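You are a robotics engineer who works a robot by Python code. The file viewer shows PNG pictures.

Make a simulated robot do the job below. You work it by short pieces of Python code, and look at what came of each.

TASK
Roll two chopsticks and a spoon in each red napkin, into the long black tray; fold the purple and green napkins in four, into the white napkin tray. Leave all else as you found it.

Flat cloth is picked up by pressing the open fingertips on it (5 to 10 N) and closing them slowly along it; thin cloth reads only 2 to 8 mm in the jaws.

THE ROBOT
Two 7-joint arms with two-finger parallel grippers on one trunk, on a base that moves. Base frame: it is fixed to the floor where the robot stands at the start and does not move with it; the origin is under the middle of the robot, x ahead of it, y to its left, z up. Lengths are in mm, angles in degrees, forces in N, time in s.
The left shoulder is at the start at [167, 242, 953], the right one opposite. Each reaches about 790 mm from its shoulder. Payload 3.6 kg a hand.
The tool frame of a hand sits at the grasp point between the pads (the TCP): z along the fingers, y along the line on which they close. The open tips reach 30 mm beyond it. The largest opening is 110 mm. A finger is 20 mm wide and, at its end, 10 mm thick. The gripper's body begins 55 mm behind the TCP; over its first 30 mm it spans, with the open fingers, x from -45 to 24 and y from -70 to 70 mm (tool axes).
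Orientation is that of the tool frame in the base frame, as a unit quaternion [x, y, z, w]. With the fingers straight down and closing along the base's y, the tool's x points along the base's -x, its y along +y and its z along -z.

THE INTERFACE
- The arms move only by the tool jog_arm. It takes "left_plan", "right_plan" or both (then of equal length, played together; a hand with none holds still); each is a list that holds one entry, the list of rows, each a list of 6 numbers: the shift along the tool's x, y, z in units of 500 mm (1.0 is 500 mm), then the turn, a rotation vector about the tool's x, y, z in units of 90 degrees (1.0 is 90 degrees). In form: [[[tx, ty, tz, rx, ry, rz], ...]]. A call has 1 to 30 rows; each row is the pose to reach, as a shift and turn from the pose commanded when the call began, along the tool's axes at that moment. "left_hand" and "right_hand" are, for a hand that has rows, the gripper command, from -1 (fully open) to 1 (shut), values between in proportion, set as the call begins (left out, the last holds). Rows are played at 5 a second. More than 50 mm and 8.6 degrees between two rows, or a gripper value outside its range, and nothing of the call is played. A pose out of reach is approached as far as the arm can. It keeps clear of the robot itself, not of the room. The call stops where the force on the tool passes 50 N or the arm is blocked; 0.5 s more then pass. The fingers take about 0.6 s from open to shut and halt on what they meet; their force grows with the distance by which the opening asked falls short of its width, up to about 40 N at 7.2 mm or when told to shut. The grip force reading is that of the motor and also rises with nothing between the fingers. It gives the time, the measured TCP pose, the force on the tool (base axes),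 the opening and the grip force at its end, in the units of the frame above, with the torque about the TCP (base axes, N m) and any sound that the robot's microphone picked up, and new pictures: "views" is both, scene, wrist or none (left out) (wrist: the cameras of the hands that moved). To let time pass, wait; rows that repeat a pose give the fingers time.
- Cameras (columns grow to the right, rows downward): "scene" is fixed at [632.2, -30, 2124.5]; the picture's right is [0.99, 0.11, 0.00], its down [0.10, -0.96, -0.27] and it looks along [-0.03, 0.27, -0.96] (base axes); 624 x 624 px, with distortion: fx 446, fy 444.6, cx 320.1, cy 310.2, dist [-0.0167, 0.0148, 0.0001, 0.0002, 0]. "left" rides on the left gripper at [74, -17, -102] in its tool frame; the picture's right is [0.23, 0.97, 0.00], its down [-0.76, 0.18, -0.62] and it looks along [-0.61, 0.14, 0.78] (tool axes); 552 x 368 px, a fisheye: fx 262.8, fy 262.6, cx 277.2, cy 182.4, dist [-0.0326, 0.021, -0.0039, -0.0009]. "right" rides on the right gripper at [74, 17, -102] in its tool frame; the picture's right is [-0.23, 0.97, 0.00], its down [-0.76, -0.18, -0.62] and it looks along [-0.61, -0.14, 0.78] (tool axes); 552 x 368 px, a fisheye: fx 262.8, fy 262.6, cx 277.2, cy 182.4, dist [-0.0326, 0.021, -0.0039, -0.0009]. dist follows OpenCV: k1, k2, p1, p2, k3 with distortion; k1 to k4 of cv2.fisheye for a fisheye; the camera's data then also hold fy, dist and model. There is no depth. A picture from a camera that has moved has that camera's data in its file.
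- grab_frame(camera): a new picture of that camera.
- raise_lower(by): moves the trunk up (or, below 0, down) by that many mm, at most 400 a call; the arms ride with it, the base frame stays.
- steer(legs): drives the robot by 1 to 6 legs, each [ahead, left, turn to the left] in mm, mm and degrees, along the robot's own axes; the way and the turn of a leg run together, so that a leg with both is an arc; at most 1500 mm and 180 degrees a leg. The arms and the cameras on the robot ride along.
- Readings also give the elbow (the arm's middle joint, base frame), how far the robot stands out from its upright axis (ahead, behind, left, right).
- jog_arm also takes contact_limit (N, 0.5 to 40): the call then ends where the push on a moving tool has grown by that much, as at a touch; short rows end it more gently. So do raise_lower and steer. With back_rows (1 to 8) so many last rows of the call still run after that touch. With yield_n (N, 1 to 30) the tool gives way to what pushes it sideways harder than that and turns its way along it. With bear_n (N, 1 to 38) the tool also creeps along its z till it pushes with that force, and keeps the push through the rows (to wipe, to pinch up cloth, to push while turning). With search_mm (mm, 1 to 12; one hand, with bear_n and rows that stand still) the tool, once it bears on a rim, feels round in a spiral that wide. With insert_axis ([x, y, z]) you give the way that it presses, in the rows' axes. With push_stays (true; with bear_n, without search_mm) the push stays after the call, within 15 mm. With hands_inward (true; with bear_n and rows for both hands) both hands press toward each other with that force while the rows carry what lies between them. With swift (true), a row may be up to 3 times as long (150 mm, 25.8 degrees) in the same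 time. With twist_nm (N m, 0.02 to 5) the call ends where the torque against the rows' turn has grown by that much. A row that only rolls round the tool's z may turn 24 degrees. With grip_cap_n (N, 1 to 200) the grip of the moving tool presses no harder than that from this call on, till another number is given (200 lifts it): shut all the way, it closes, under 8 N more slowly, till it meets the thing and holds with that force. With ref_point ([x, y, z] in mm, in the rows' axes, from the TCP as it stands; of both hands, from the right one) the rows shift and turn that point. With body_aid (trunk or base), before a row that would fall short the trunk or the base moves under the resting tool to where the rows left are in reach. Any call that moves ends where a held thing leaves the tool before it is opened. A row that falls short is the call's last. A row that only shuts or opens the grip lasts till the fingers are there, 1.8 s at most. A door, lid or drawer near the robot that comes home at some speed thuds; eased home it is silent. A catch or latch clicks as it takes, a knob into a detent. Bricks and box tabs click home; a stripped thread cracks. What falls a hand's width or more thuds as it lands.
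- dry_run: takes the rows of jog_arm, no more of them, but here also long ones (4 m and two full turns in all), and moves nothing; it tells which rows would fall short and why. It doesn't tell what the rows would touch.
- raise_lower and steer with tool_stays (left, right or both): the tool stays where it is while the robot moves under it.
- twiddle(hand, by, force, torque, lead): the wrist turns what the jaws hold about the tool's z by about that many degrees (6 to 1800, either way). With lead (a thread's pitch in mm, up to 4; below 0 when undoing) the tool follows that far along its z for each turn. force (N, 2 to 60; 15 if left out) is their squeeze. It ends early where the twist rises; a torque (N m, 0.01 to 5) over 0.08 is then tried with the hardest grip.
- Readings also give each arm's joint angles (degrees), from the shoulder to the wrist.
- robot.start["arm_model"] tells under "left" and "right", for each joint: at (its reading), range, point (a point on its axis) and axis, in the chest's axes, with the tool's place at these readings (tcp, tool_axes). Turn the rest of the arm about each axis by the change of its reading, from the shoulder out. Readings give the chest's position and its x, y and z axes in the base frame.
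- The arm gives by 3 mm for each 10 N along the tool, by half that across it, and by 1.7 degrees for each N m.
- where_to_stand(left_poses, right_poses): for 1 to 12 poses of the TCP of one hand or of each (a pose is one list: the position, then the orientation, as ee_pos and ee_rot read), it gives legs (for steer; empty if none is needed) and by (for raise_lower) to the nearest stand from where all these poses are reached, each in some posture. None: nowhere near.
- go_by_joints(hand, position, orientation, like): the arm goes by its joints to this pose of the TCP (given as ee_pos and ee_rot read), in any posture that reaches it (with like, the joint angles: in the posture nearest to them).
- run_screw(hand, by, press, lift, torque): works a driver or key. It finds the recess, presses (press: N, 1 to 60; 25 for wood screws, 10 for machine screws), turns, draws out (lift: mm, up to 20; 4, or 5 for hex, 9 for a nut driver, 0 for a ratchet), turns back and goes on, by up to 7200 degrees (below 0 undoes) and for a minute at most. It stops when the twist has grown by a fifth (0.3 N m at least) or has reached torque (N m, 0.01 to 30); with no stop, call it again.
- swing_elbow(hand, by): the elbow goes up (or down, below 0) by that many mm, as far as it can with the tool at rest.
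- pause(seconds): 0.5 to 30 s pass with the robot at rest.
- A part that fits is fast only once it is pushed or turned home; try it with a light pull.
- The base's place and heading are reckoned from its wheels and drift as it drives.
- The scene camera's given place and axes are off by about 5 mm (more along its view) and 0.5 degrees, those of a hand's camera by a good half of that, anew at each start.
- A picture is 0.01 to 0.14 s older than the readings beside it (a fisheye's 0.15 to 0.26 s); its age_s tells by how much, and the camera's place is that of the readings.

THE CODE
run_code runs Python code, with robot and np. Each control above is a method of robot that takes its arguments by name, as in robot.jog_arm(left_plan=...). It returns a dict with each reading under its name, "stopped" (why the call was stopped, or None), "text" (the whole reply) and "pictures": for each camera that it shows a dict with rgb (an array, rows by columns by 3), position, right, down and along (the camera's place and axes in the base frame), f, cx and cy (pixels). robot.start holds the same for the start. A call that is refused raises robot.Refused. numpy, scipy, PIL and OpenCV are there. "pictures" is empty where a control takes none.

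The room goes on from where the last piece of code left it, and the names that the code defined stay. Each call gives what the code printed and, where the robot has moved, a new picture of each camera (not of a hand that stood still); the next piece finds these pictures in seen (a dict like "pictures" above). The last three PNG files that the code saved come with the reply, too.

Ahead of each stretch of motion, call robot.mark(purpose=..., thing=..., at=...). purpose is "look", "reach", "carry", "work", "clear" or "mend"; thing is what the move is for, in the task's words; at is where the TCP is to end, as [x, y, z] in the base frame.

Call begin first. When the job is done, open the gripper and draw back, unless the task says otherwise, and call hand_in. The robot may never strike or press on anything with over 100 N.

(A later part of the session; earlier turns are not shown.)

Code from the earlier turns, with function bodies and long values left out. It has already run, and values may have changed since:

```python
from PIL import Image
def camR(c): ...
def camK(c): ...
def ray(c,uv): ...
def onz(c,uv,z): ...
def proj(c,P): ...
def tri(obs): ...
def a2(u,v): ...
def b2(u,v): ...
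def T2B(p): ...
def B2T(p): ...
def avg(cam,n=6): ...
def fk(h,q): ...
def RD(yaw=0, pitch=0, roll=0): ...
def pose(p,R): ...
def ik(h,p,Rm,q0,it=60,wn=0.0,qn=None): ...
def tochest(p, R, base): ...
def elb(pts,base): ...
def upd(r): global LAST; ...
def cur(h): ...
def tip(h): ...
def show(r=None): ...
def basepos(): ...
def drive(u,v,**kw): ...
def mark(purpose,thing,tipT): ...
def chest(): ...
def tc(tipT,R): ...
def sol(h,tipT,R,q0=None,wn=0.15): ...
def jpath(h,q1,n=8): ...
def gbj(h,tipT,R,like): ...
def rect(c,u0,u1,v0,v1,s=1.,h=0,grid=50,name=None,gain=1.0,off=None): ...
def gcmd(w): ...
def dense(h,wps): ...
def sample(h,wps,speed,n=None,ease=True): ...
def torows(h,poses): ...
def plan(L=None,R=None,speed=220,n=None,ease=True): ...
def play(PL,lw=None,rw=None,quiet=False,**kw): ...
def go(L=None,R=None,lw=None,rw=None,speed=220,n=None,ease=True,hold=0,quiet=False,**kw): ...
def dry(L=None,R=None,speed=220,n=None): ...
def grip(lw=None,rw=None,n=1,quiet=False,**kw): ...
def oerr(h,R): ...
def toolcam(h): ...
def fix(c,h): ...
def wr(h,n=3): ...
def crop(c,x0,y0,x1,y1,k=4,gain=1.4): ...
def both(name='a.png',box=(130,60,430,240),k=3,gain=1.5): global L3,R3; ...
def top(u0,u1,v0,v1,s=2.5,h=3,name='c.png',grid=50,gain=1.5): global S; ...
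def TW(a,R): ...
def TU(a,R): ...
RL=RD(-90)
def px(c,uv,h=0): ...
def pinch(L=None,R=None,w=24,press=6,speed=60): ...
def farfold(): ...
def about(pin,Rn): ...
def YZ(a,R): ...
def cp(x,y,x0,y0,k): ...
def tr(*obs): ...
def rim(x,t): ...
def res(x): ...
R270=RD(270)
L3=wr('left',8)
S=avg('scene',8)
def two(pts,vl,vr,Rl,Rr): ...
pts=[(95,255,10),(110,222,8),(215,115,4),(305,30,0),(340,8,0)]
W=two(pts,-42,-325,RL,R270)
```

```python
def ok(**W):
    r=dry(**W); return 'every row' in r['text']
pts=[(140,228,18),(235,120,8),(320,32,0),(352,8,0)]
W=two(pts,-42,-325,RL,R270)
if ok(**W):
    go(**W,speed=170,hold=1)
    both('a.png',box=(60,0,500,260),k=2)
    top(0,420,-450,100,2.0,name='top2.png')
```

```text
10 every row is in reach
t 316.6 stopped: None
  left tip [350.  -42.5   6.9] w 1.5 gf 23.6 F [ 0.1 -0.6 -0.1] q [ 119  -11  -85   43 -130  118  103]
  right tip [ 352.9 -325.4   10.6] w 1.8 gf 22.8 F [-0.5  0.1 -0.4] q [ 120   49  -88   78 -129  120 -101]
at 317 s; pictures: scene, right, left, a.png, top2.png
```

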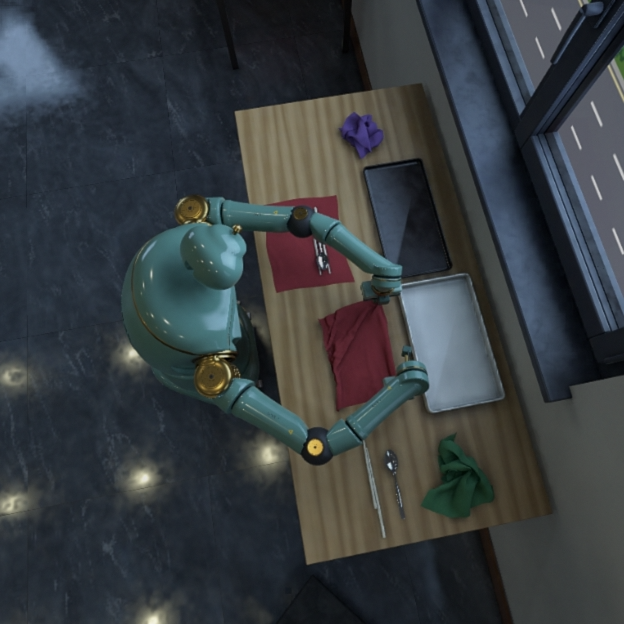

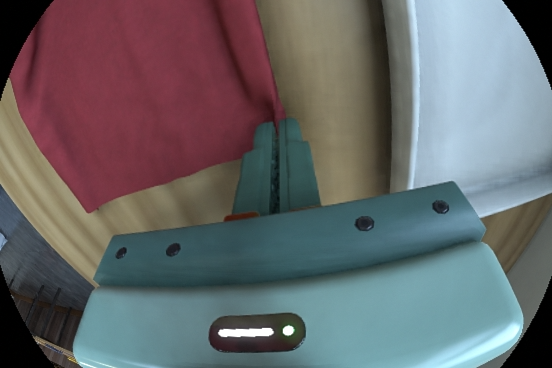

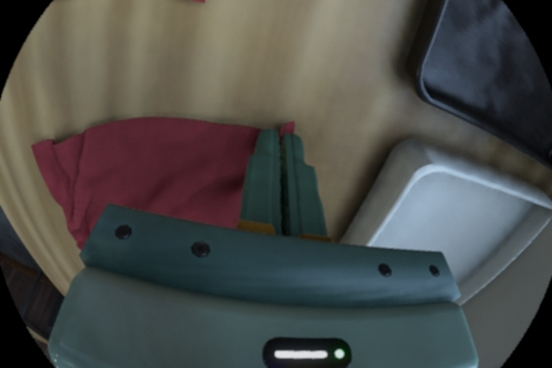

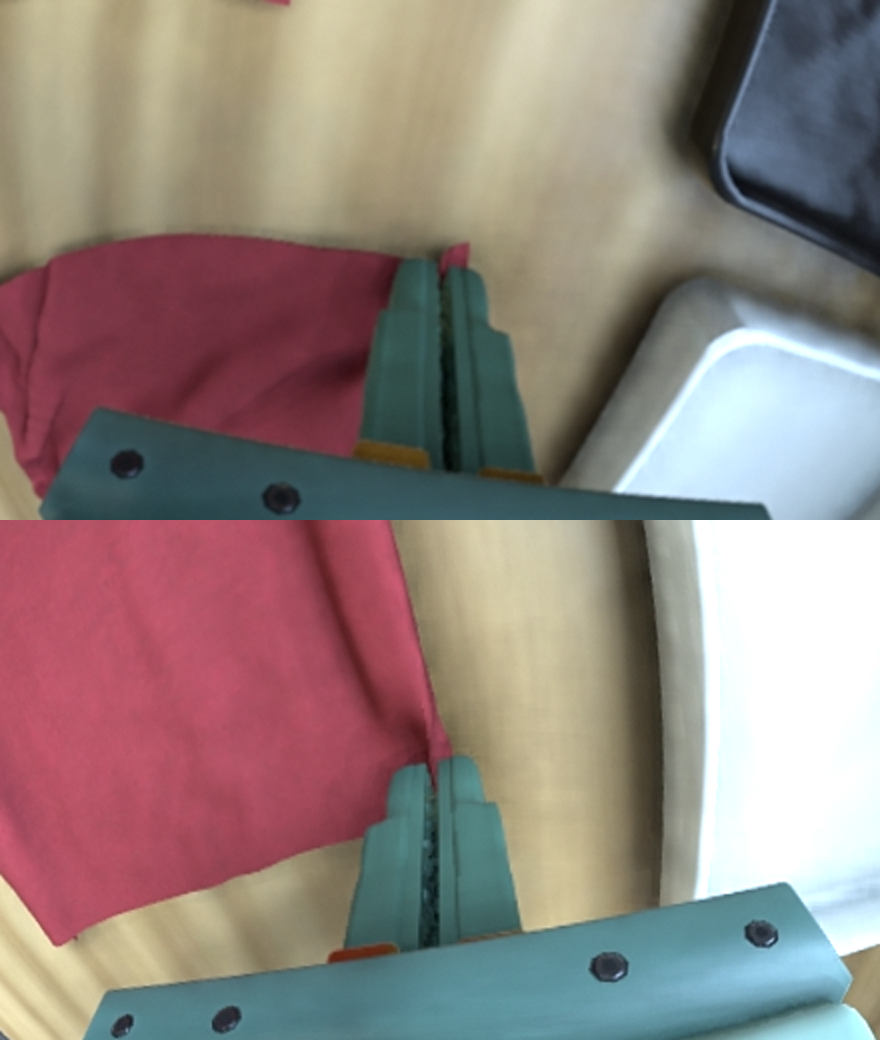

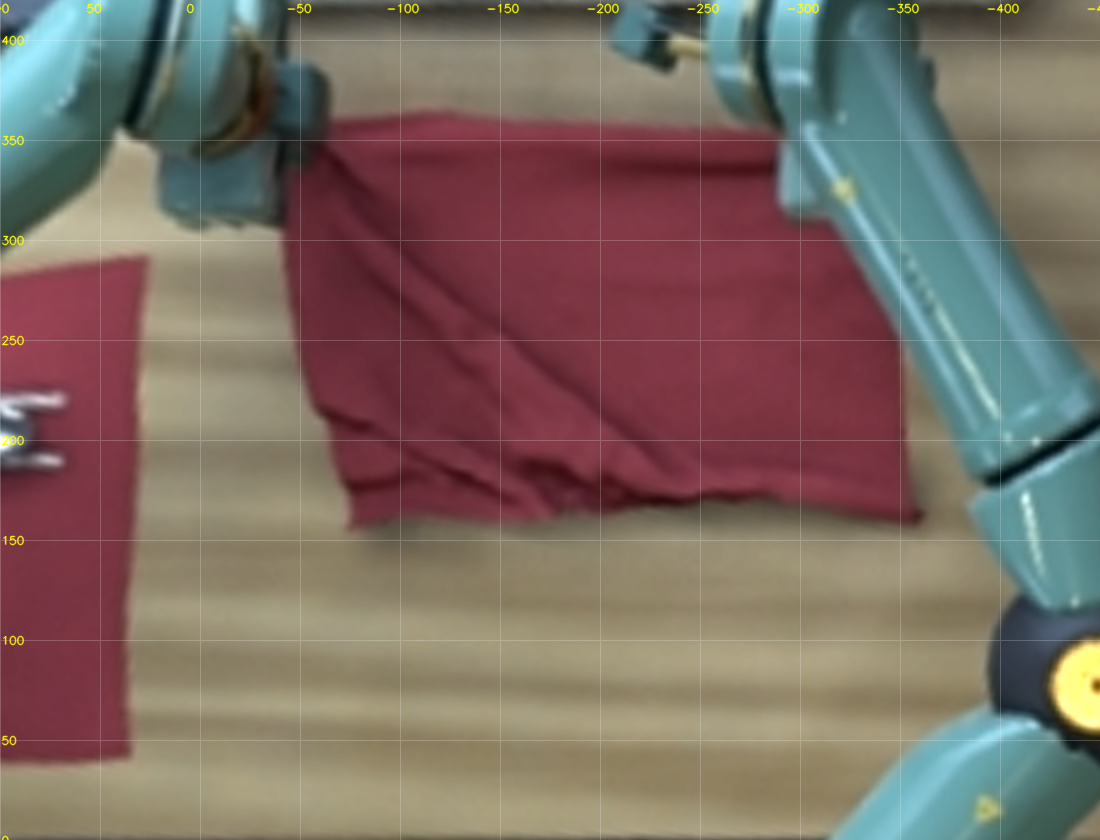

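```python
mark('clear','red napkin',[352,-180,45])
grip(lw=22,rw=22,n=2,quiet=True)
W=dict(L=[([352,-42,40],RL),([260,-60,80],RL),([175,-95,70],RL)],R=[([354,-325,40],R270),([270,-290,80],R270),([180,-260,70],R270)])
mark('mend','red napkin',[175,-180,70])
if ok(**W):
    go(**W,speed=200)
    both('a.png',box=(60,0,500,260),k=2)
    top(0,420,-450,100,2.0,name='top2.png')
```

```text
7 every row is in reach
t 319.1 stopped: None
  left tip [174.5 -94.4  69.8] w 21.9 gf 0.1 F [ 0.1  0.2 -0.8] q [ 122   -9  -76   83 -132  131  135]
  right tip [ 180.6 -258.9   69.3] w 22.0 gf 0.0 F [ 0.3  0.1 -0.2] q [ 124   63  -78  122 -124  133  -77]
at 319 s; pictures: scene, right, left, a.png, top2.png
```

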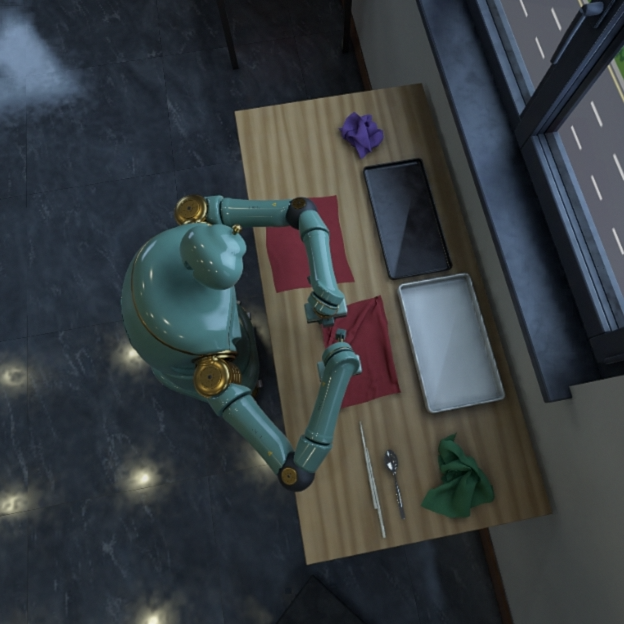

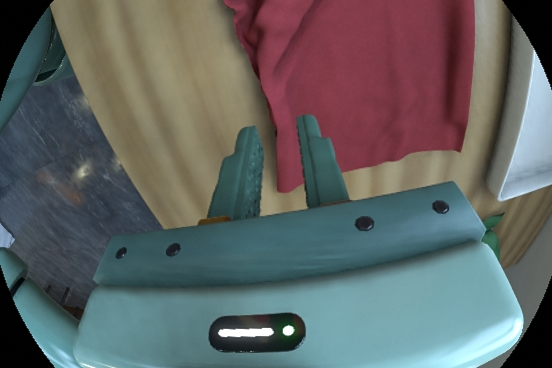

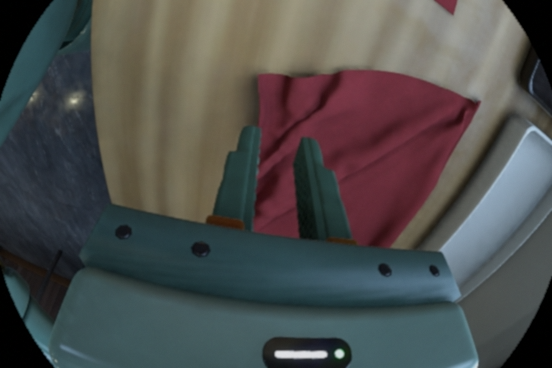

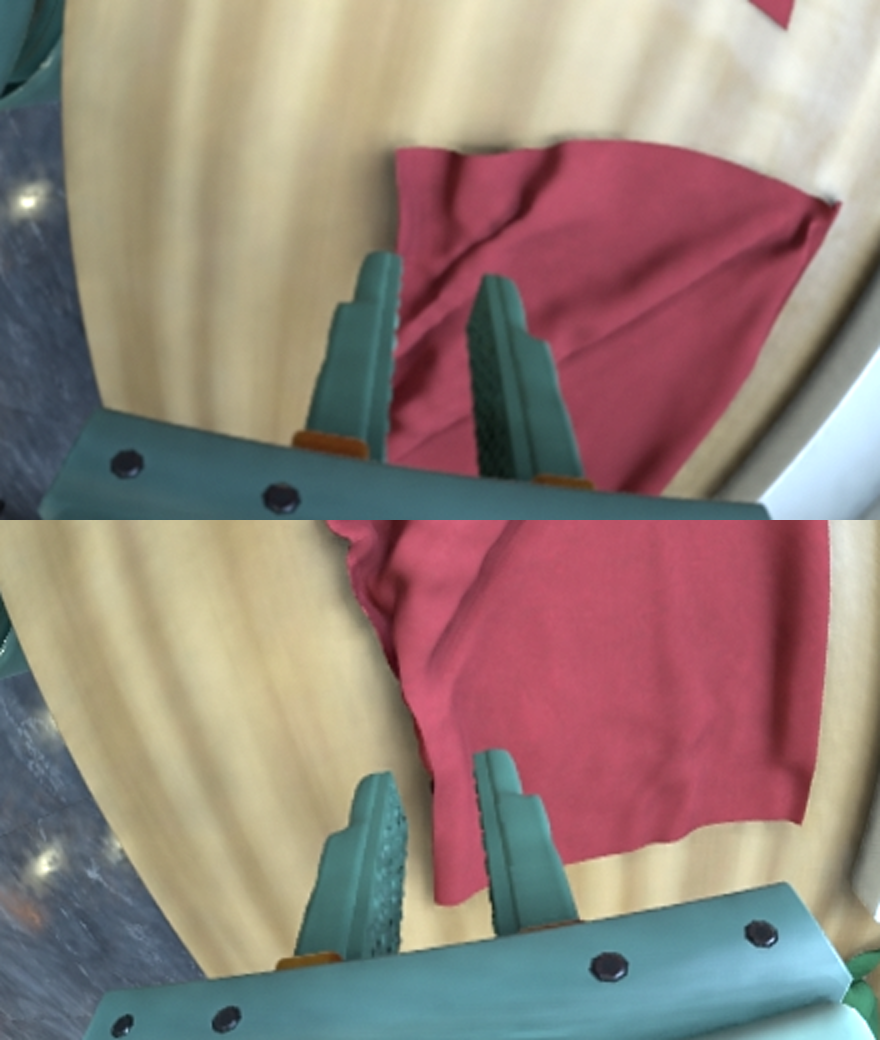

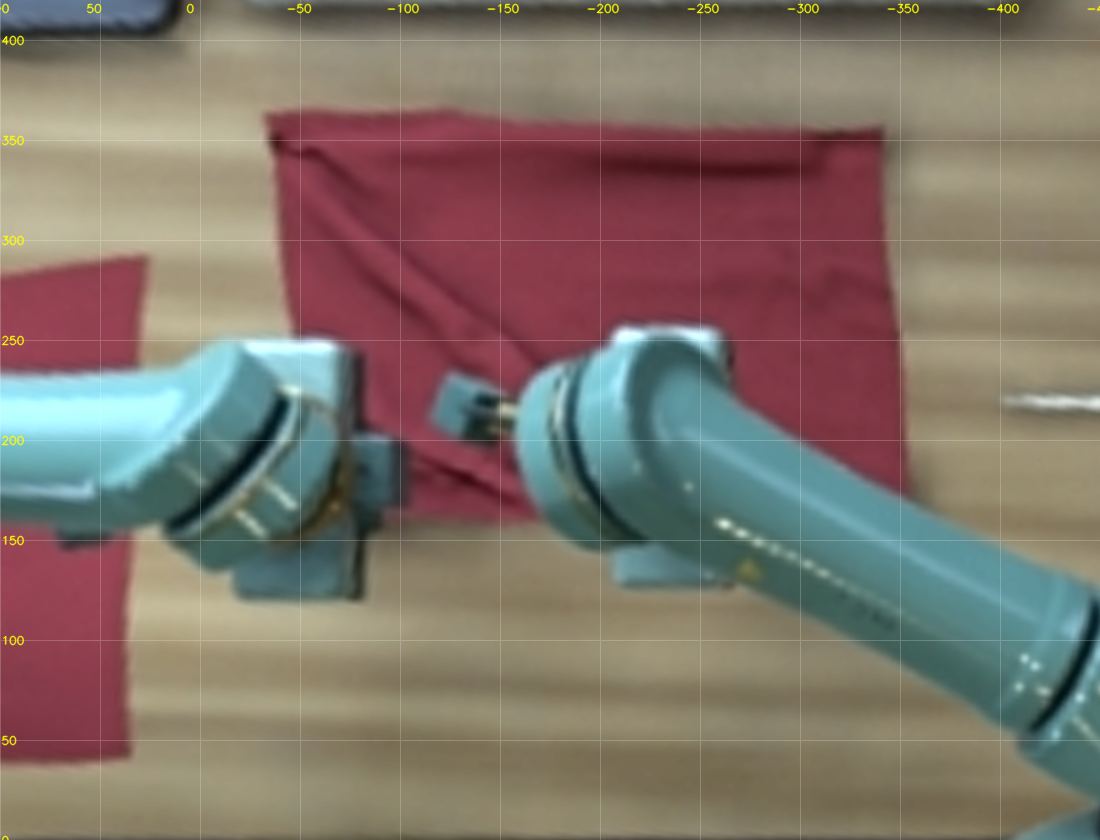

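```python
R3=wr('right',8);L3=wr('left',8)
Image.fromarray(crop(R3,200,0,330,130,k=7,gain=1.7)).save('a.png')
rect(L3,120,300,-170,-20,5,h=3,name='b.png',grid=10,gain=1.8)
```

```text
at 319 s; pictures: a.png, b.png
```

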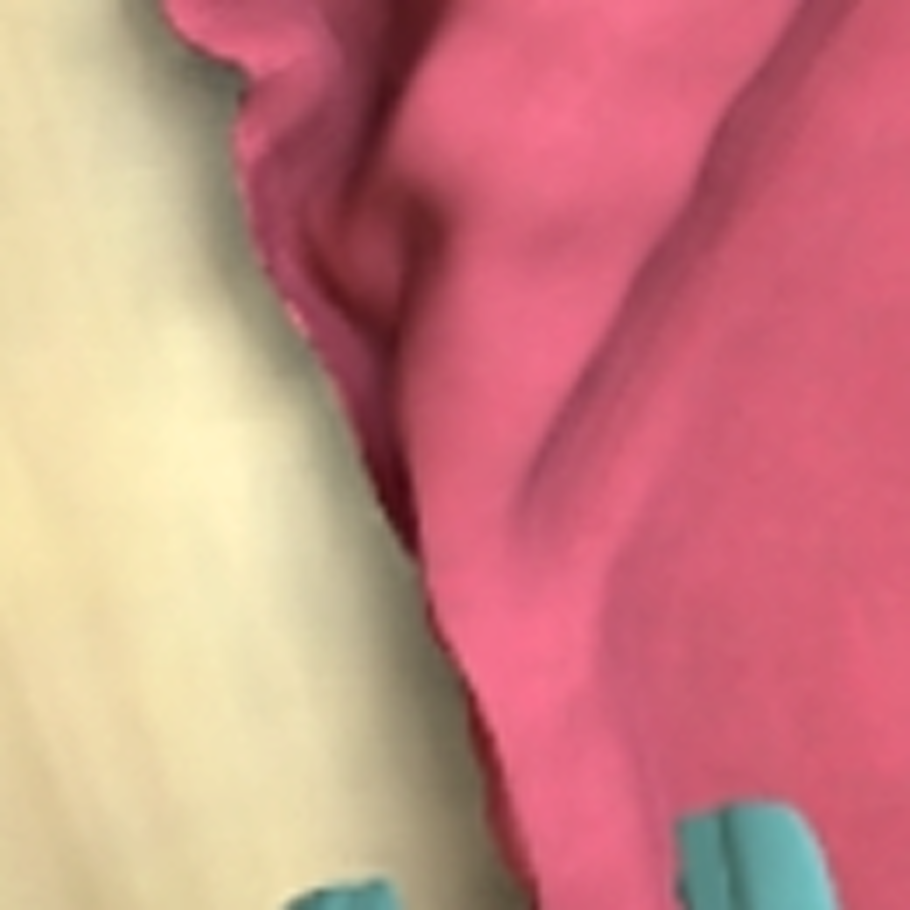

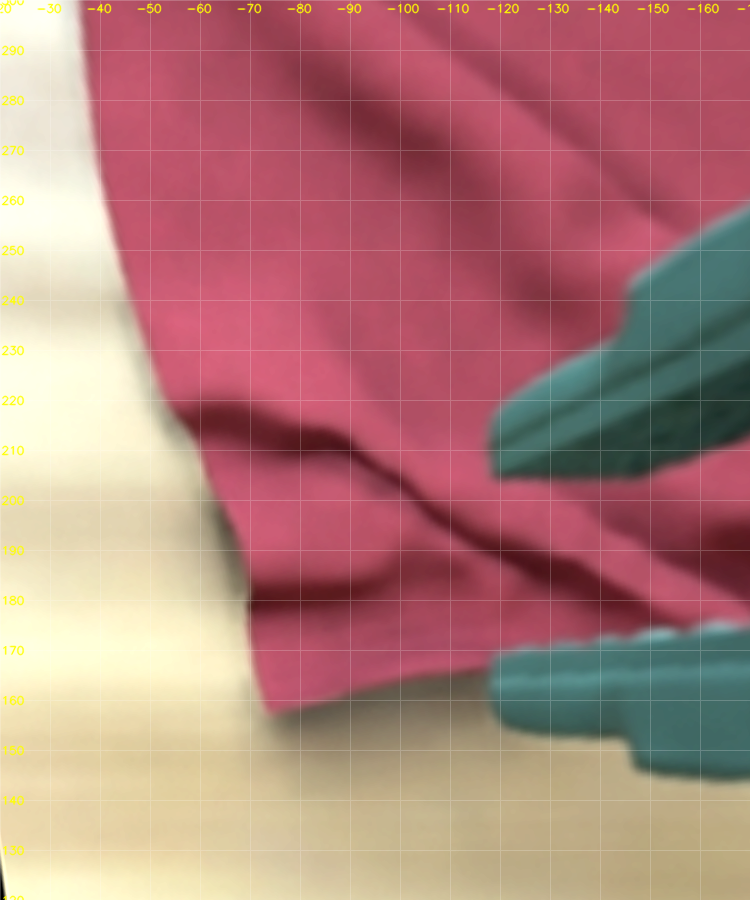

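```python
mark('mend','red napkin',[176,-215,2])
go(L=[([175,-86,28],RL)],R=[([178,-320,50],R270),([177,-346,28],R270)],lw=26,rw=26,speed=150)
R3=wr('right',4)
rect(R3,120,300,-420,-270,5,h=3,name='b.png',grid=10,gain=1.6)
Image.fromarray(crop(R3,170,0,400,200,k=4,gain=1.6)).save('a.png')
```

```text
t 320.6 stopped: None
  left tip [172.8 -88.3  28.3] w 25.7 gf 0.2 F [-0.4 -0.8  0. ] q [ 116   -7  -78   87 -134  128  138]
  right tip [ 177.1 -347.3   29.7] w 25.5 gf 0.0 F [ 0.2 -0.2 -0.2] q [ 121   78  -82  121 -126  128  -90]
at 321 s; pictures: scene, right, left, b.png, a.png
```

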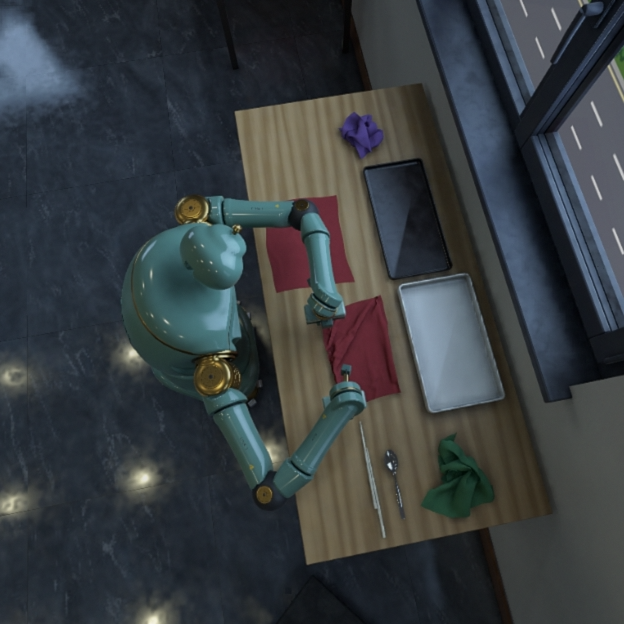

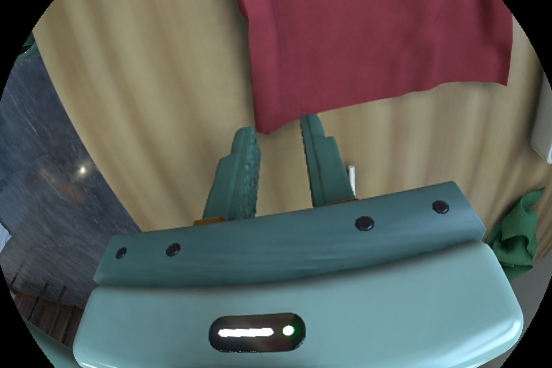

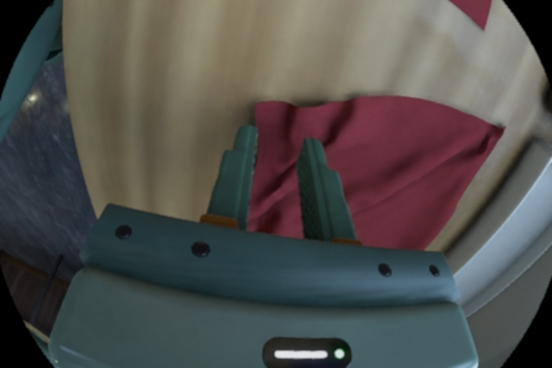

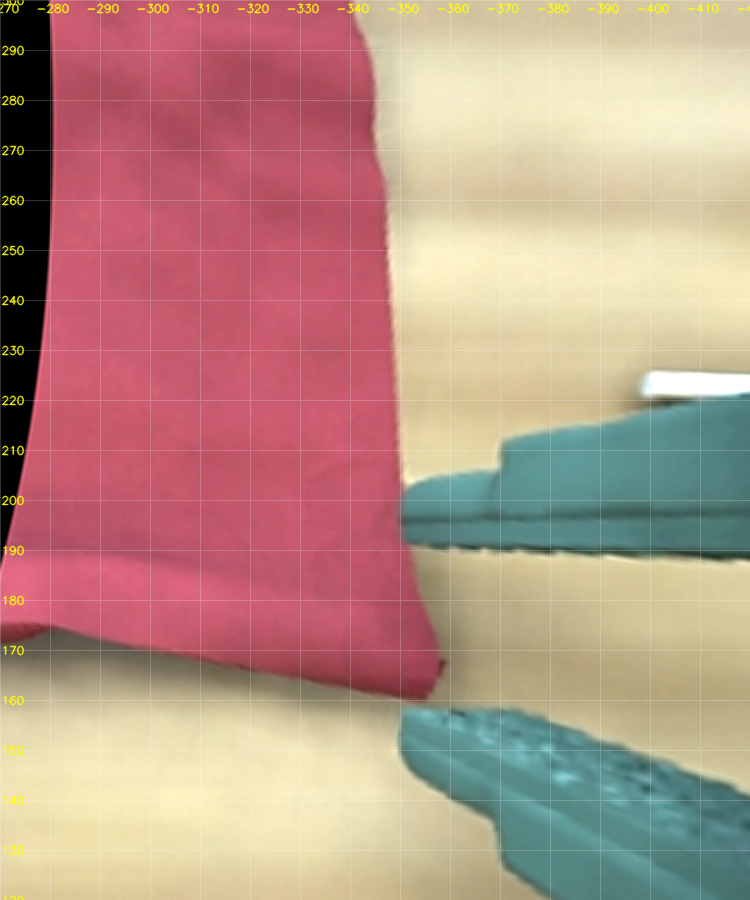

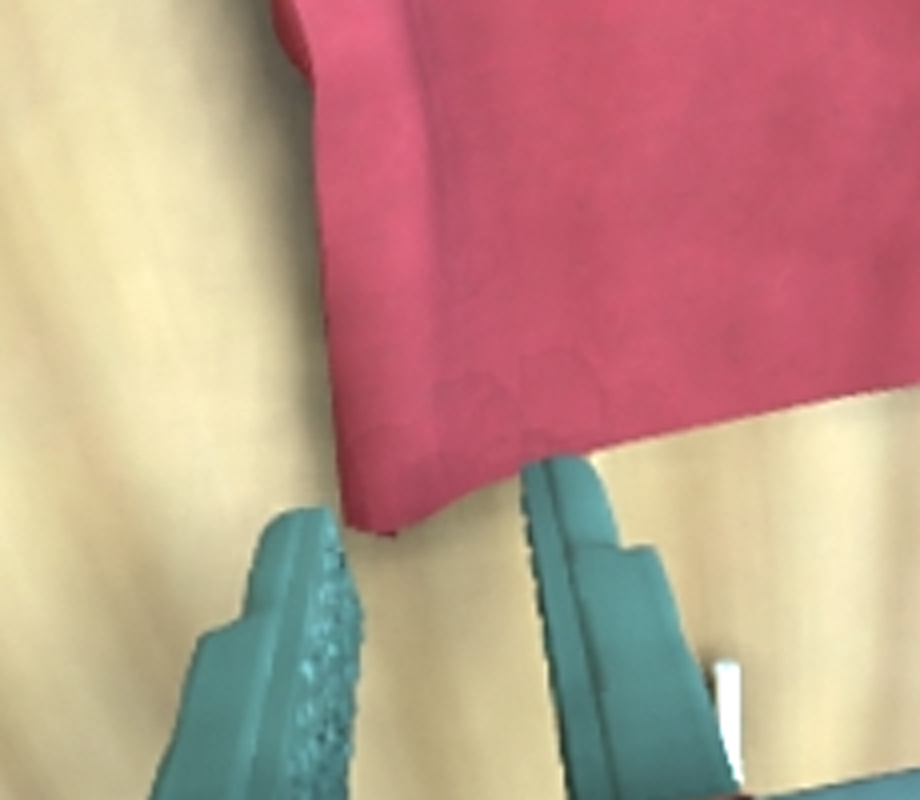

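```python
go(L=[([176,-87,14],RL)],R=[([206,-335,14],R270)],speed=80,quiet=True)
pinch(L=([176,-87,3],RL),R=([206,-335,2.5],R270),w=24)
go(L=[([176,-80,45],RL)],R=[([195,-340,45],R270)],lw=0,rw=0,grip_cap_n=35,speed=80)
both('a.png',box=(100,0,460,240),k=2)
top(50,420,-420,20,2.5,name='top2.png')
```

```text
t 326.1 stopped: None
  left tip [177.5 -85.8   0.3] w 1.9 gf 18.0 F [-0.3 -0.   5.8] q [ 113   -6  -79   89 -136  125  139]
  right tip [ 205.9 -336.2    0.9] w 1.7 gf 15.9 F [-0.9 -0.5  4.8] q [ 116   73  -82  117 -127  121  -87]
t 327.4 stopped: None
  left tip [177.  -80.3  44.3] w 1.6 gf 40.1 F [ 0.6  0.1 -0.2] q [ 119   -6  -77   88 -132  129  137]
  right tip [ 194.7 -339.2   42.1] w 1.3 gf 39.9 F [-0.5  0.1 -0.5] q [ 122   74  -81  117 -127  130  -92]
at 327 s; pictures: scene, right, left, a.png, top2.png
```

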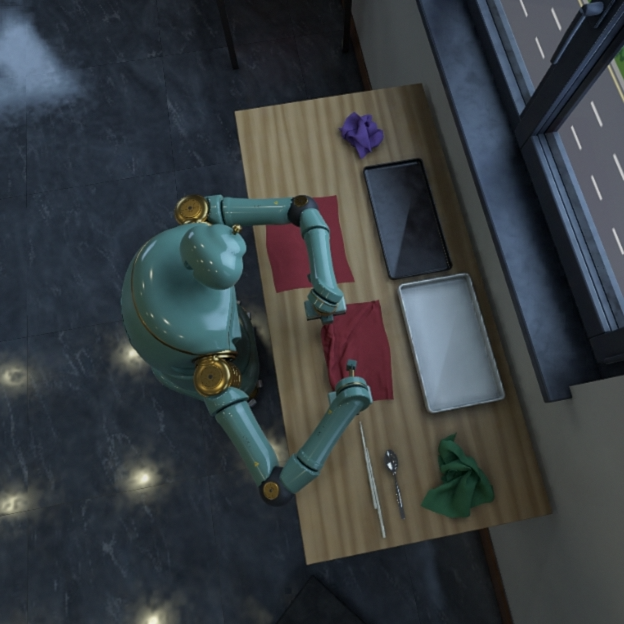

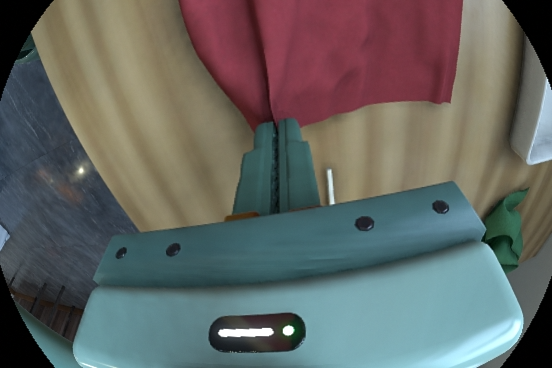

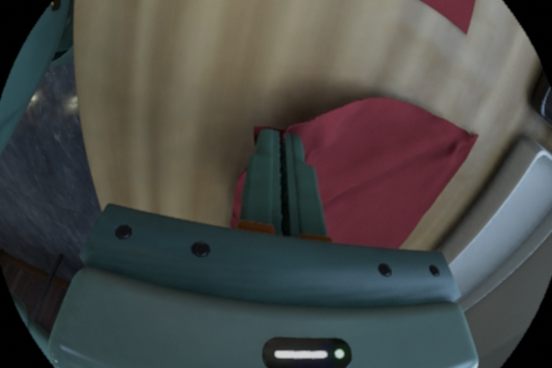

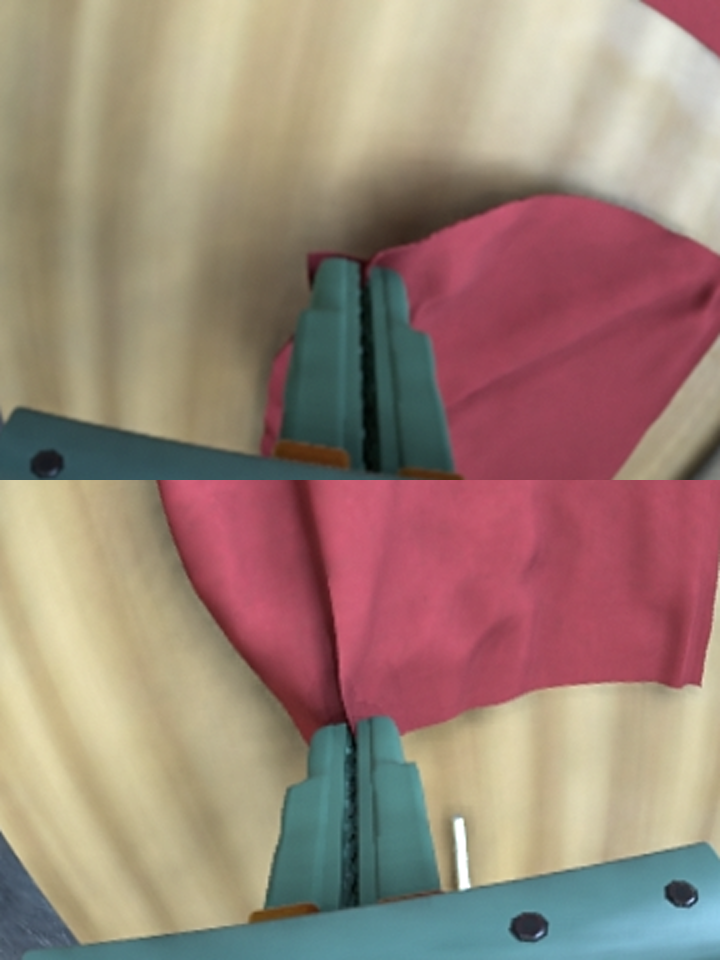

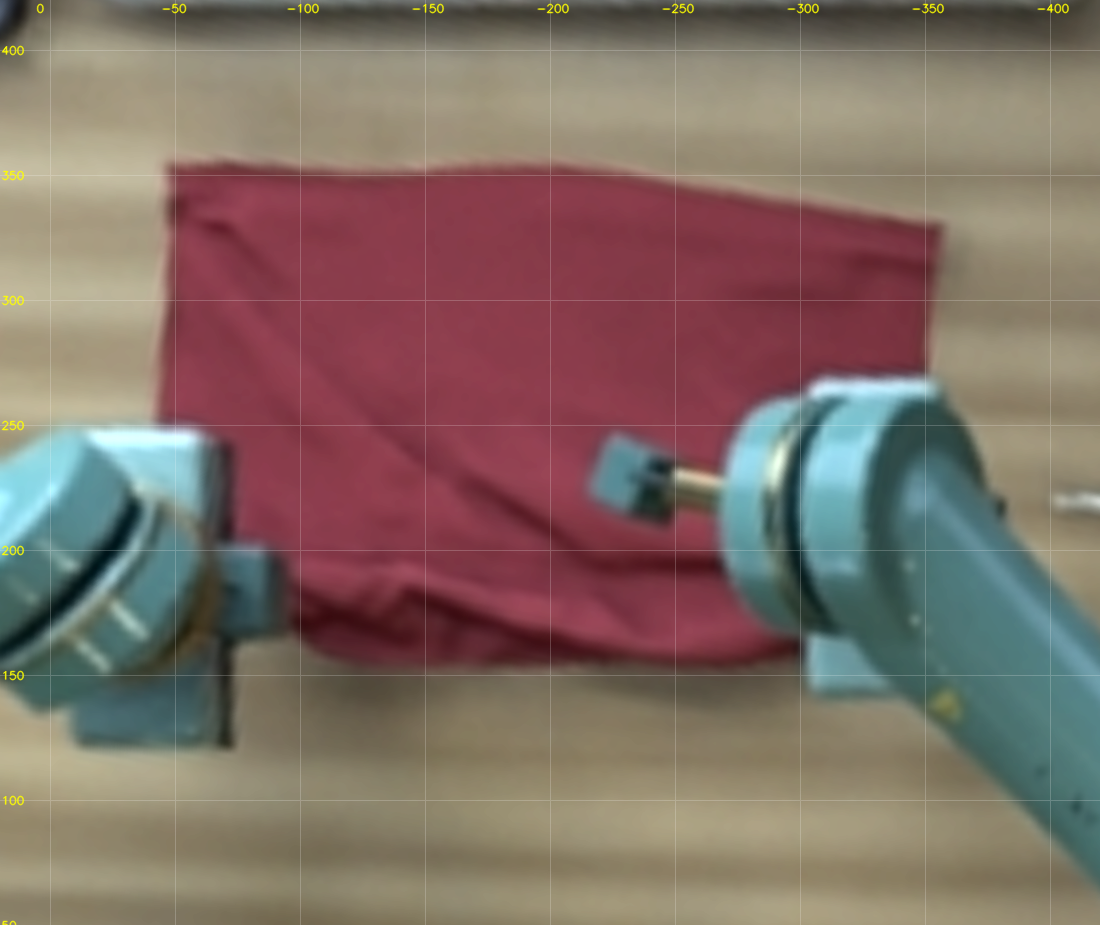

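```python
go(L=[([130,-36,45],RL)],speed=25,contact_limit=8,ease=False)
print(np.linalg.norm(tip('left')-tip('right')))
both('a.png',box=(100,0,460,240),k=2)
top(50,420,-420,20,2.5,name='top2.png')
```

```text
t 330.6 stopped: stopped in row 13 (left hand): the force on the tool changed by as much as was asked; the commanded pose now lies on the row's line, as far along as the tool got
  left tip [134.4 -42.7  43.6] w 1.6 gf 39.3 F [ 0.7 -5.1  0.1] q [ 116    1  -75  104 -133  131  145]
  right tip [ 192.3 -335.7   42.4] w 1.3 gf 40.1 F [-1.4  5.7 -0.1] q [ 122   74  -81  117 -126  130  -92]
298.69432474617815
at 331 s; pictures: scene, left, a.png, top2.png
```

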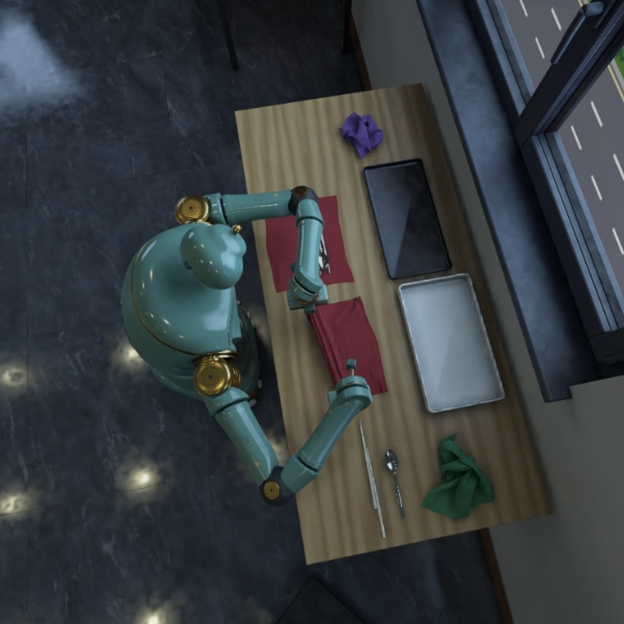

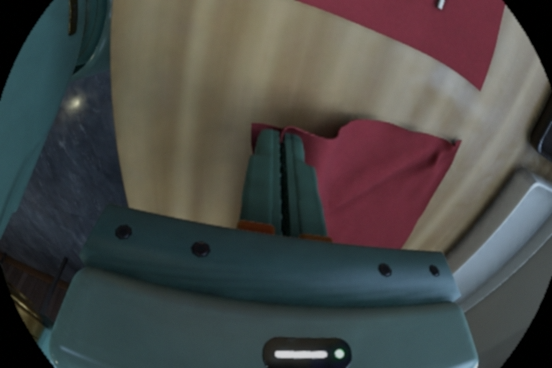

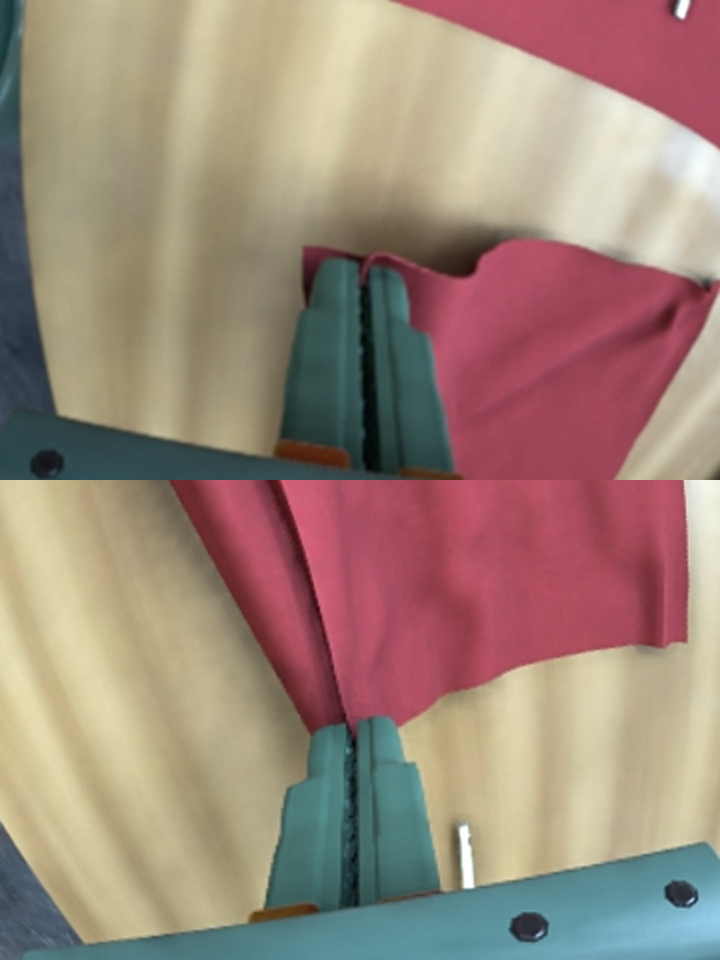

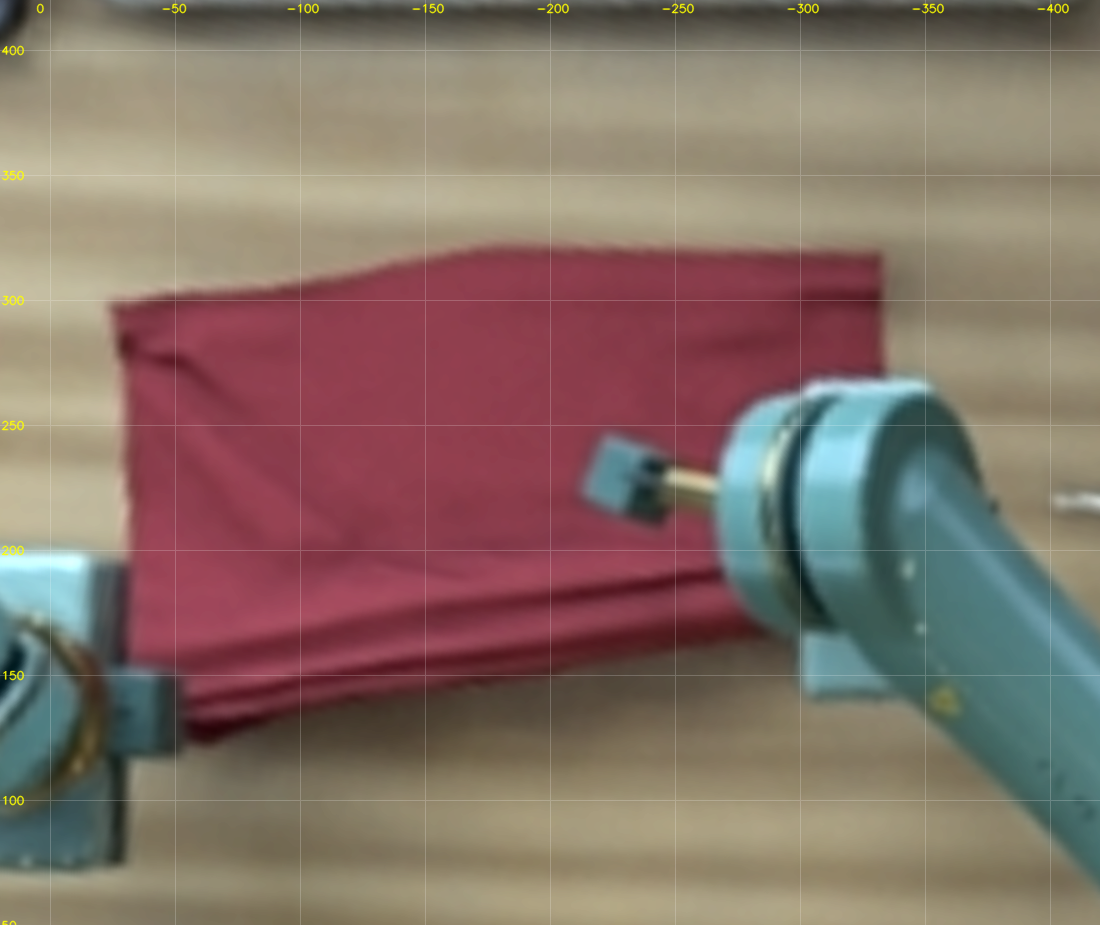

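```python
W=dict(L=[([125,-46,55],RL),([120,-46,45],RL),([120,-46,25],RL)],R=[([150,-334,95],R270),([160,-334,60],R270),([205,-326,8],R270)])
if ok(**W):
    go(**W,speed=110,hold=1)
    grip(rw=24,n=2,quiet=True)
    go(R=[([207,-326,35],R270),([170,-320,65],R270)],speed=130)
    R3=wr('right',4)
    Image.fromarray(crop(R3,130,0,430,220,k=3,gain=1.6)).save('a.png')
    top(50,420,-420,20,2.5,name='top2.png')
```

```text
5 every row is in reach
t 332.8 stopped: None
  left tip [121.1 -44.9  25.4] w 1.6 gf 39.7 F [ 1.2 -2.5 -0.7] q [ 114    0  -76  106 -134  130  149]
  right tip [ 204.9 -328.2    7.5] w 1.3 gf 40.3 F [-1.6  2.7 -0.3] q [ 116   72  -81  118 -127  123  -86]
t 335.0 stopped: None
  left tip [120.3 -45.1  26.8] w 1.6 gf 39.8 F [-0.2  0.2  0.3] q [ 114    0  -76  106 -134  131  149]
  right tip [ 171.6 -321.3   63.9] w 23.7 gf 0.1 F [-0.  -0.4  1. ] q [ 125   74  -79  122 -126  135  -88]
at 335 s; pictures: scene, right, left, a.png, top2.png
```

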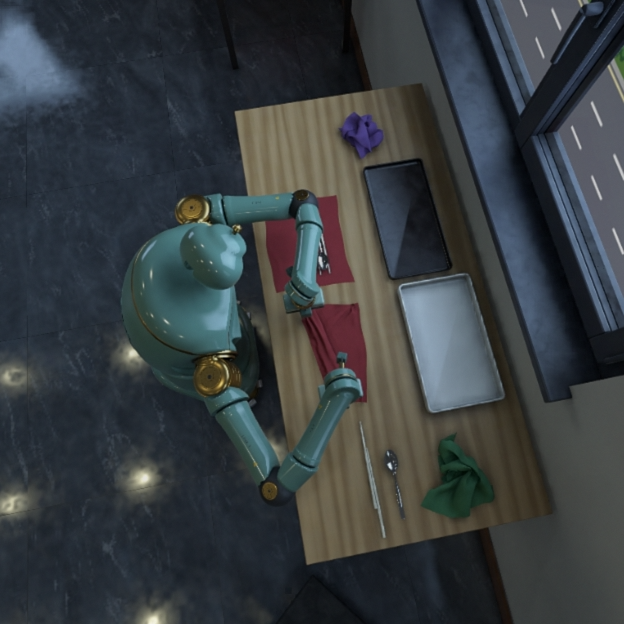

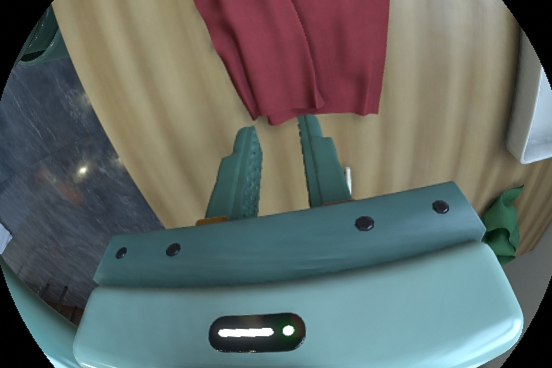

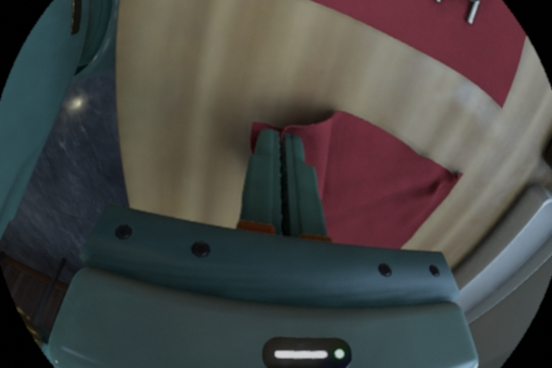

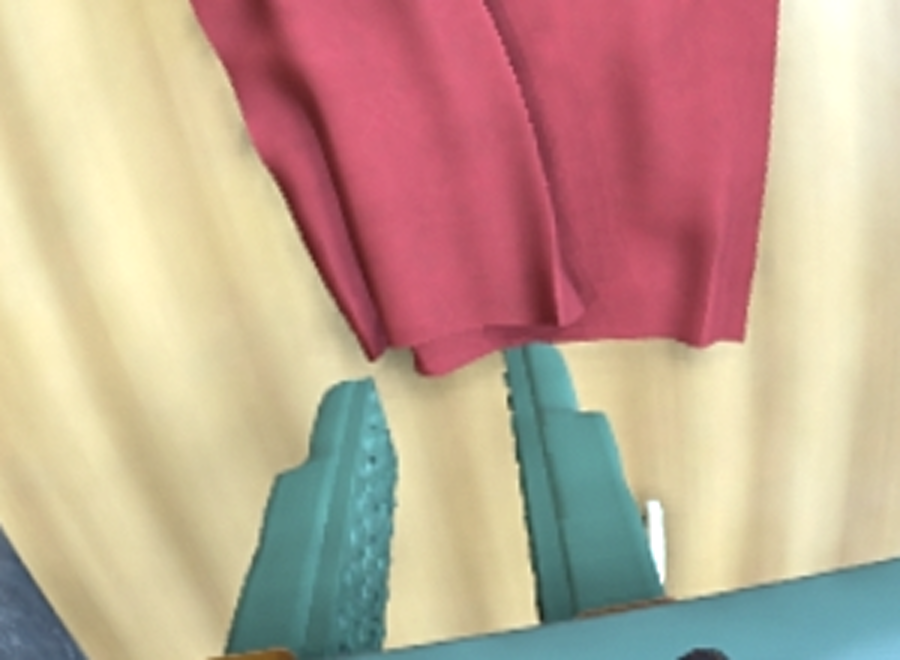

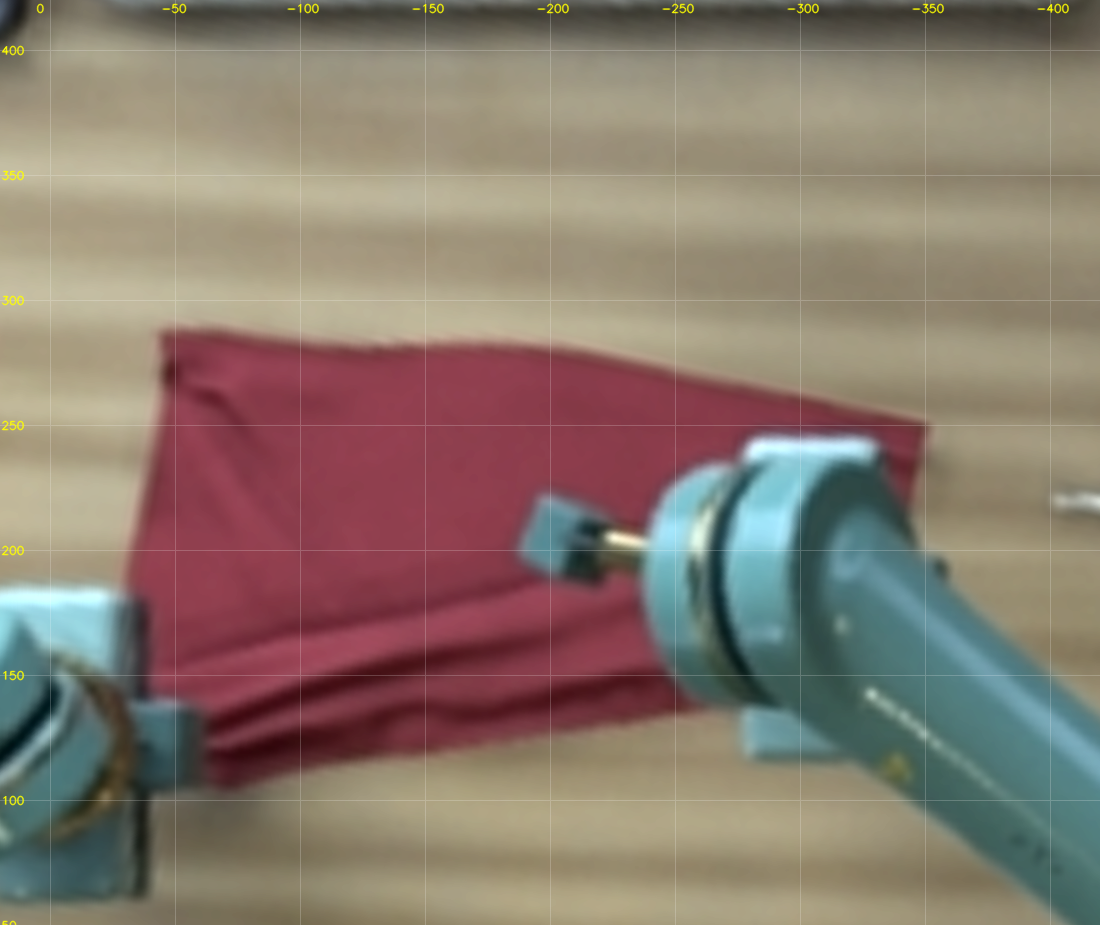

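```python
R3=wr('right',8)
rect(R3,100,280,-390,-240,6,h=3,name='b.png',grid=10,gain=1.6)
Image.fromarray(crop(R3,205,50,315,135,k=9,gain=1.7)).save('a.png')
```

```text
at 335 s; pictures: b.png, a.png
```

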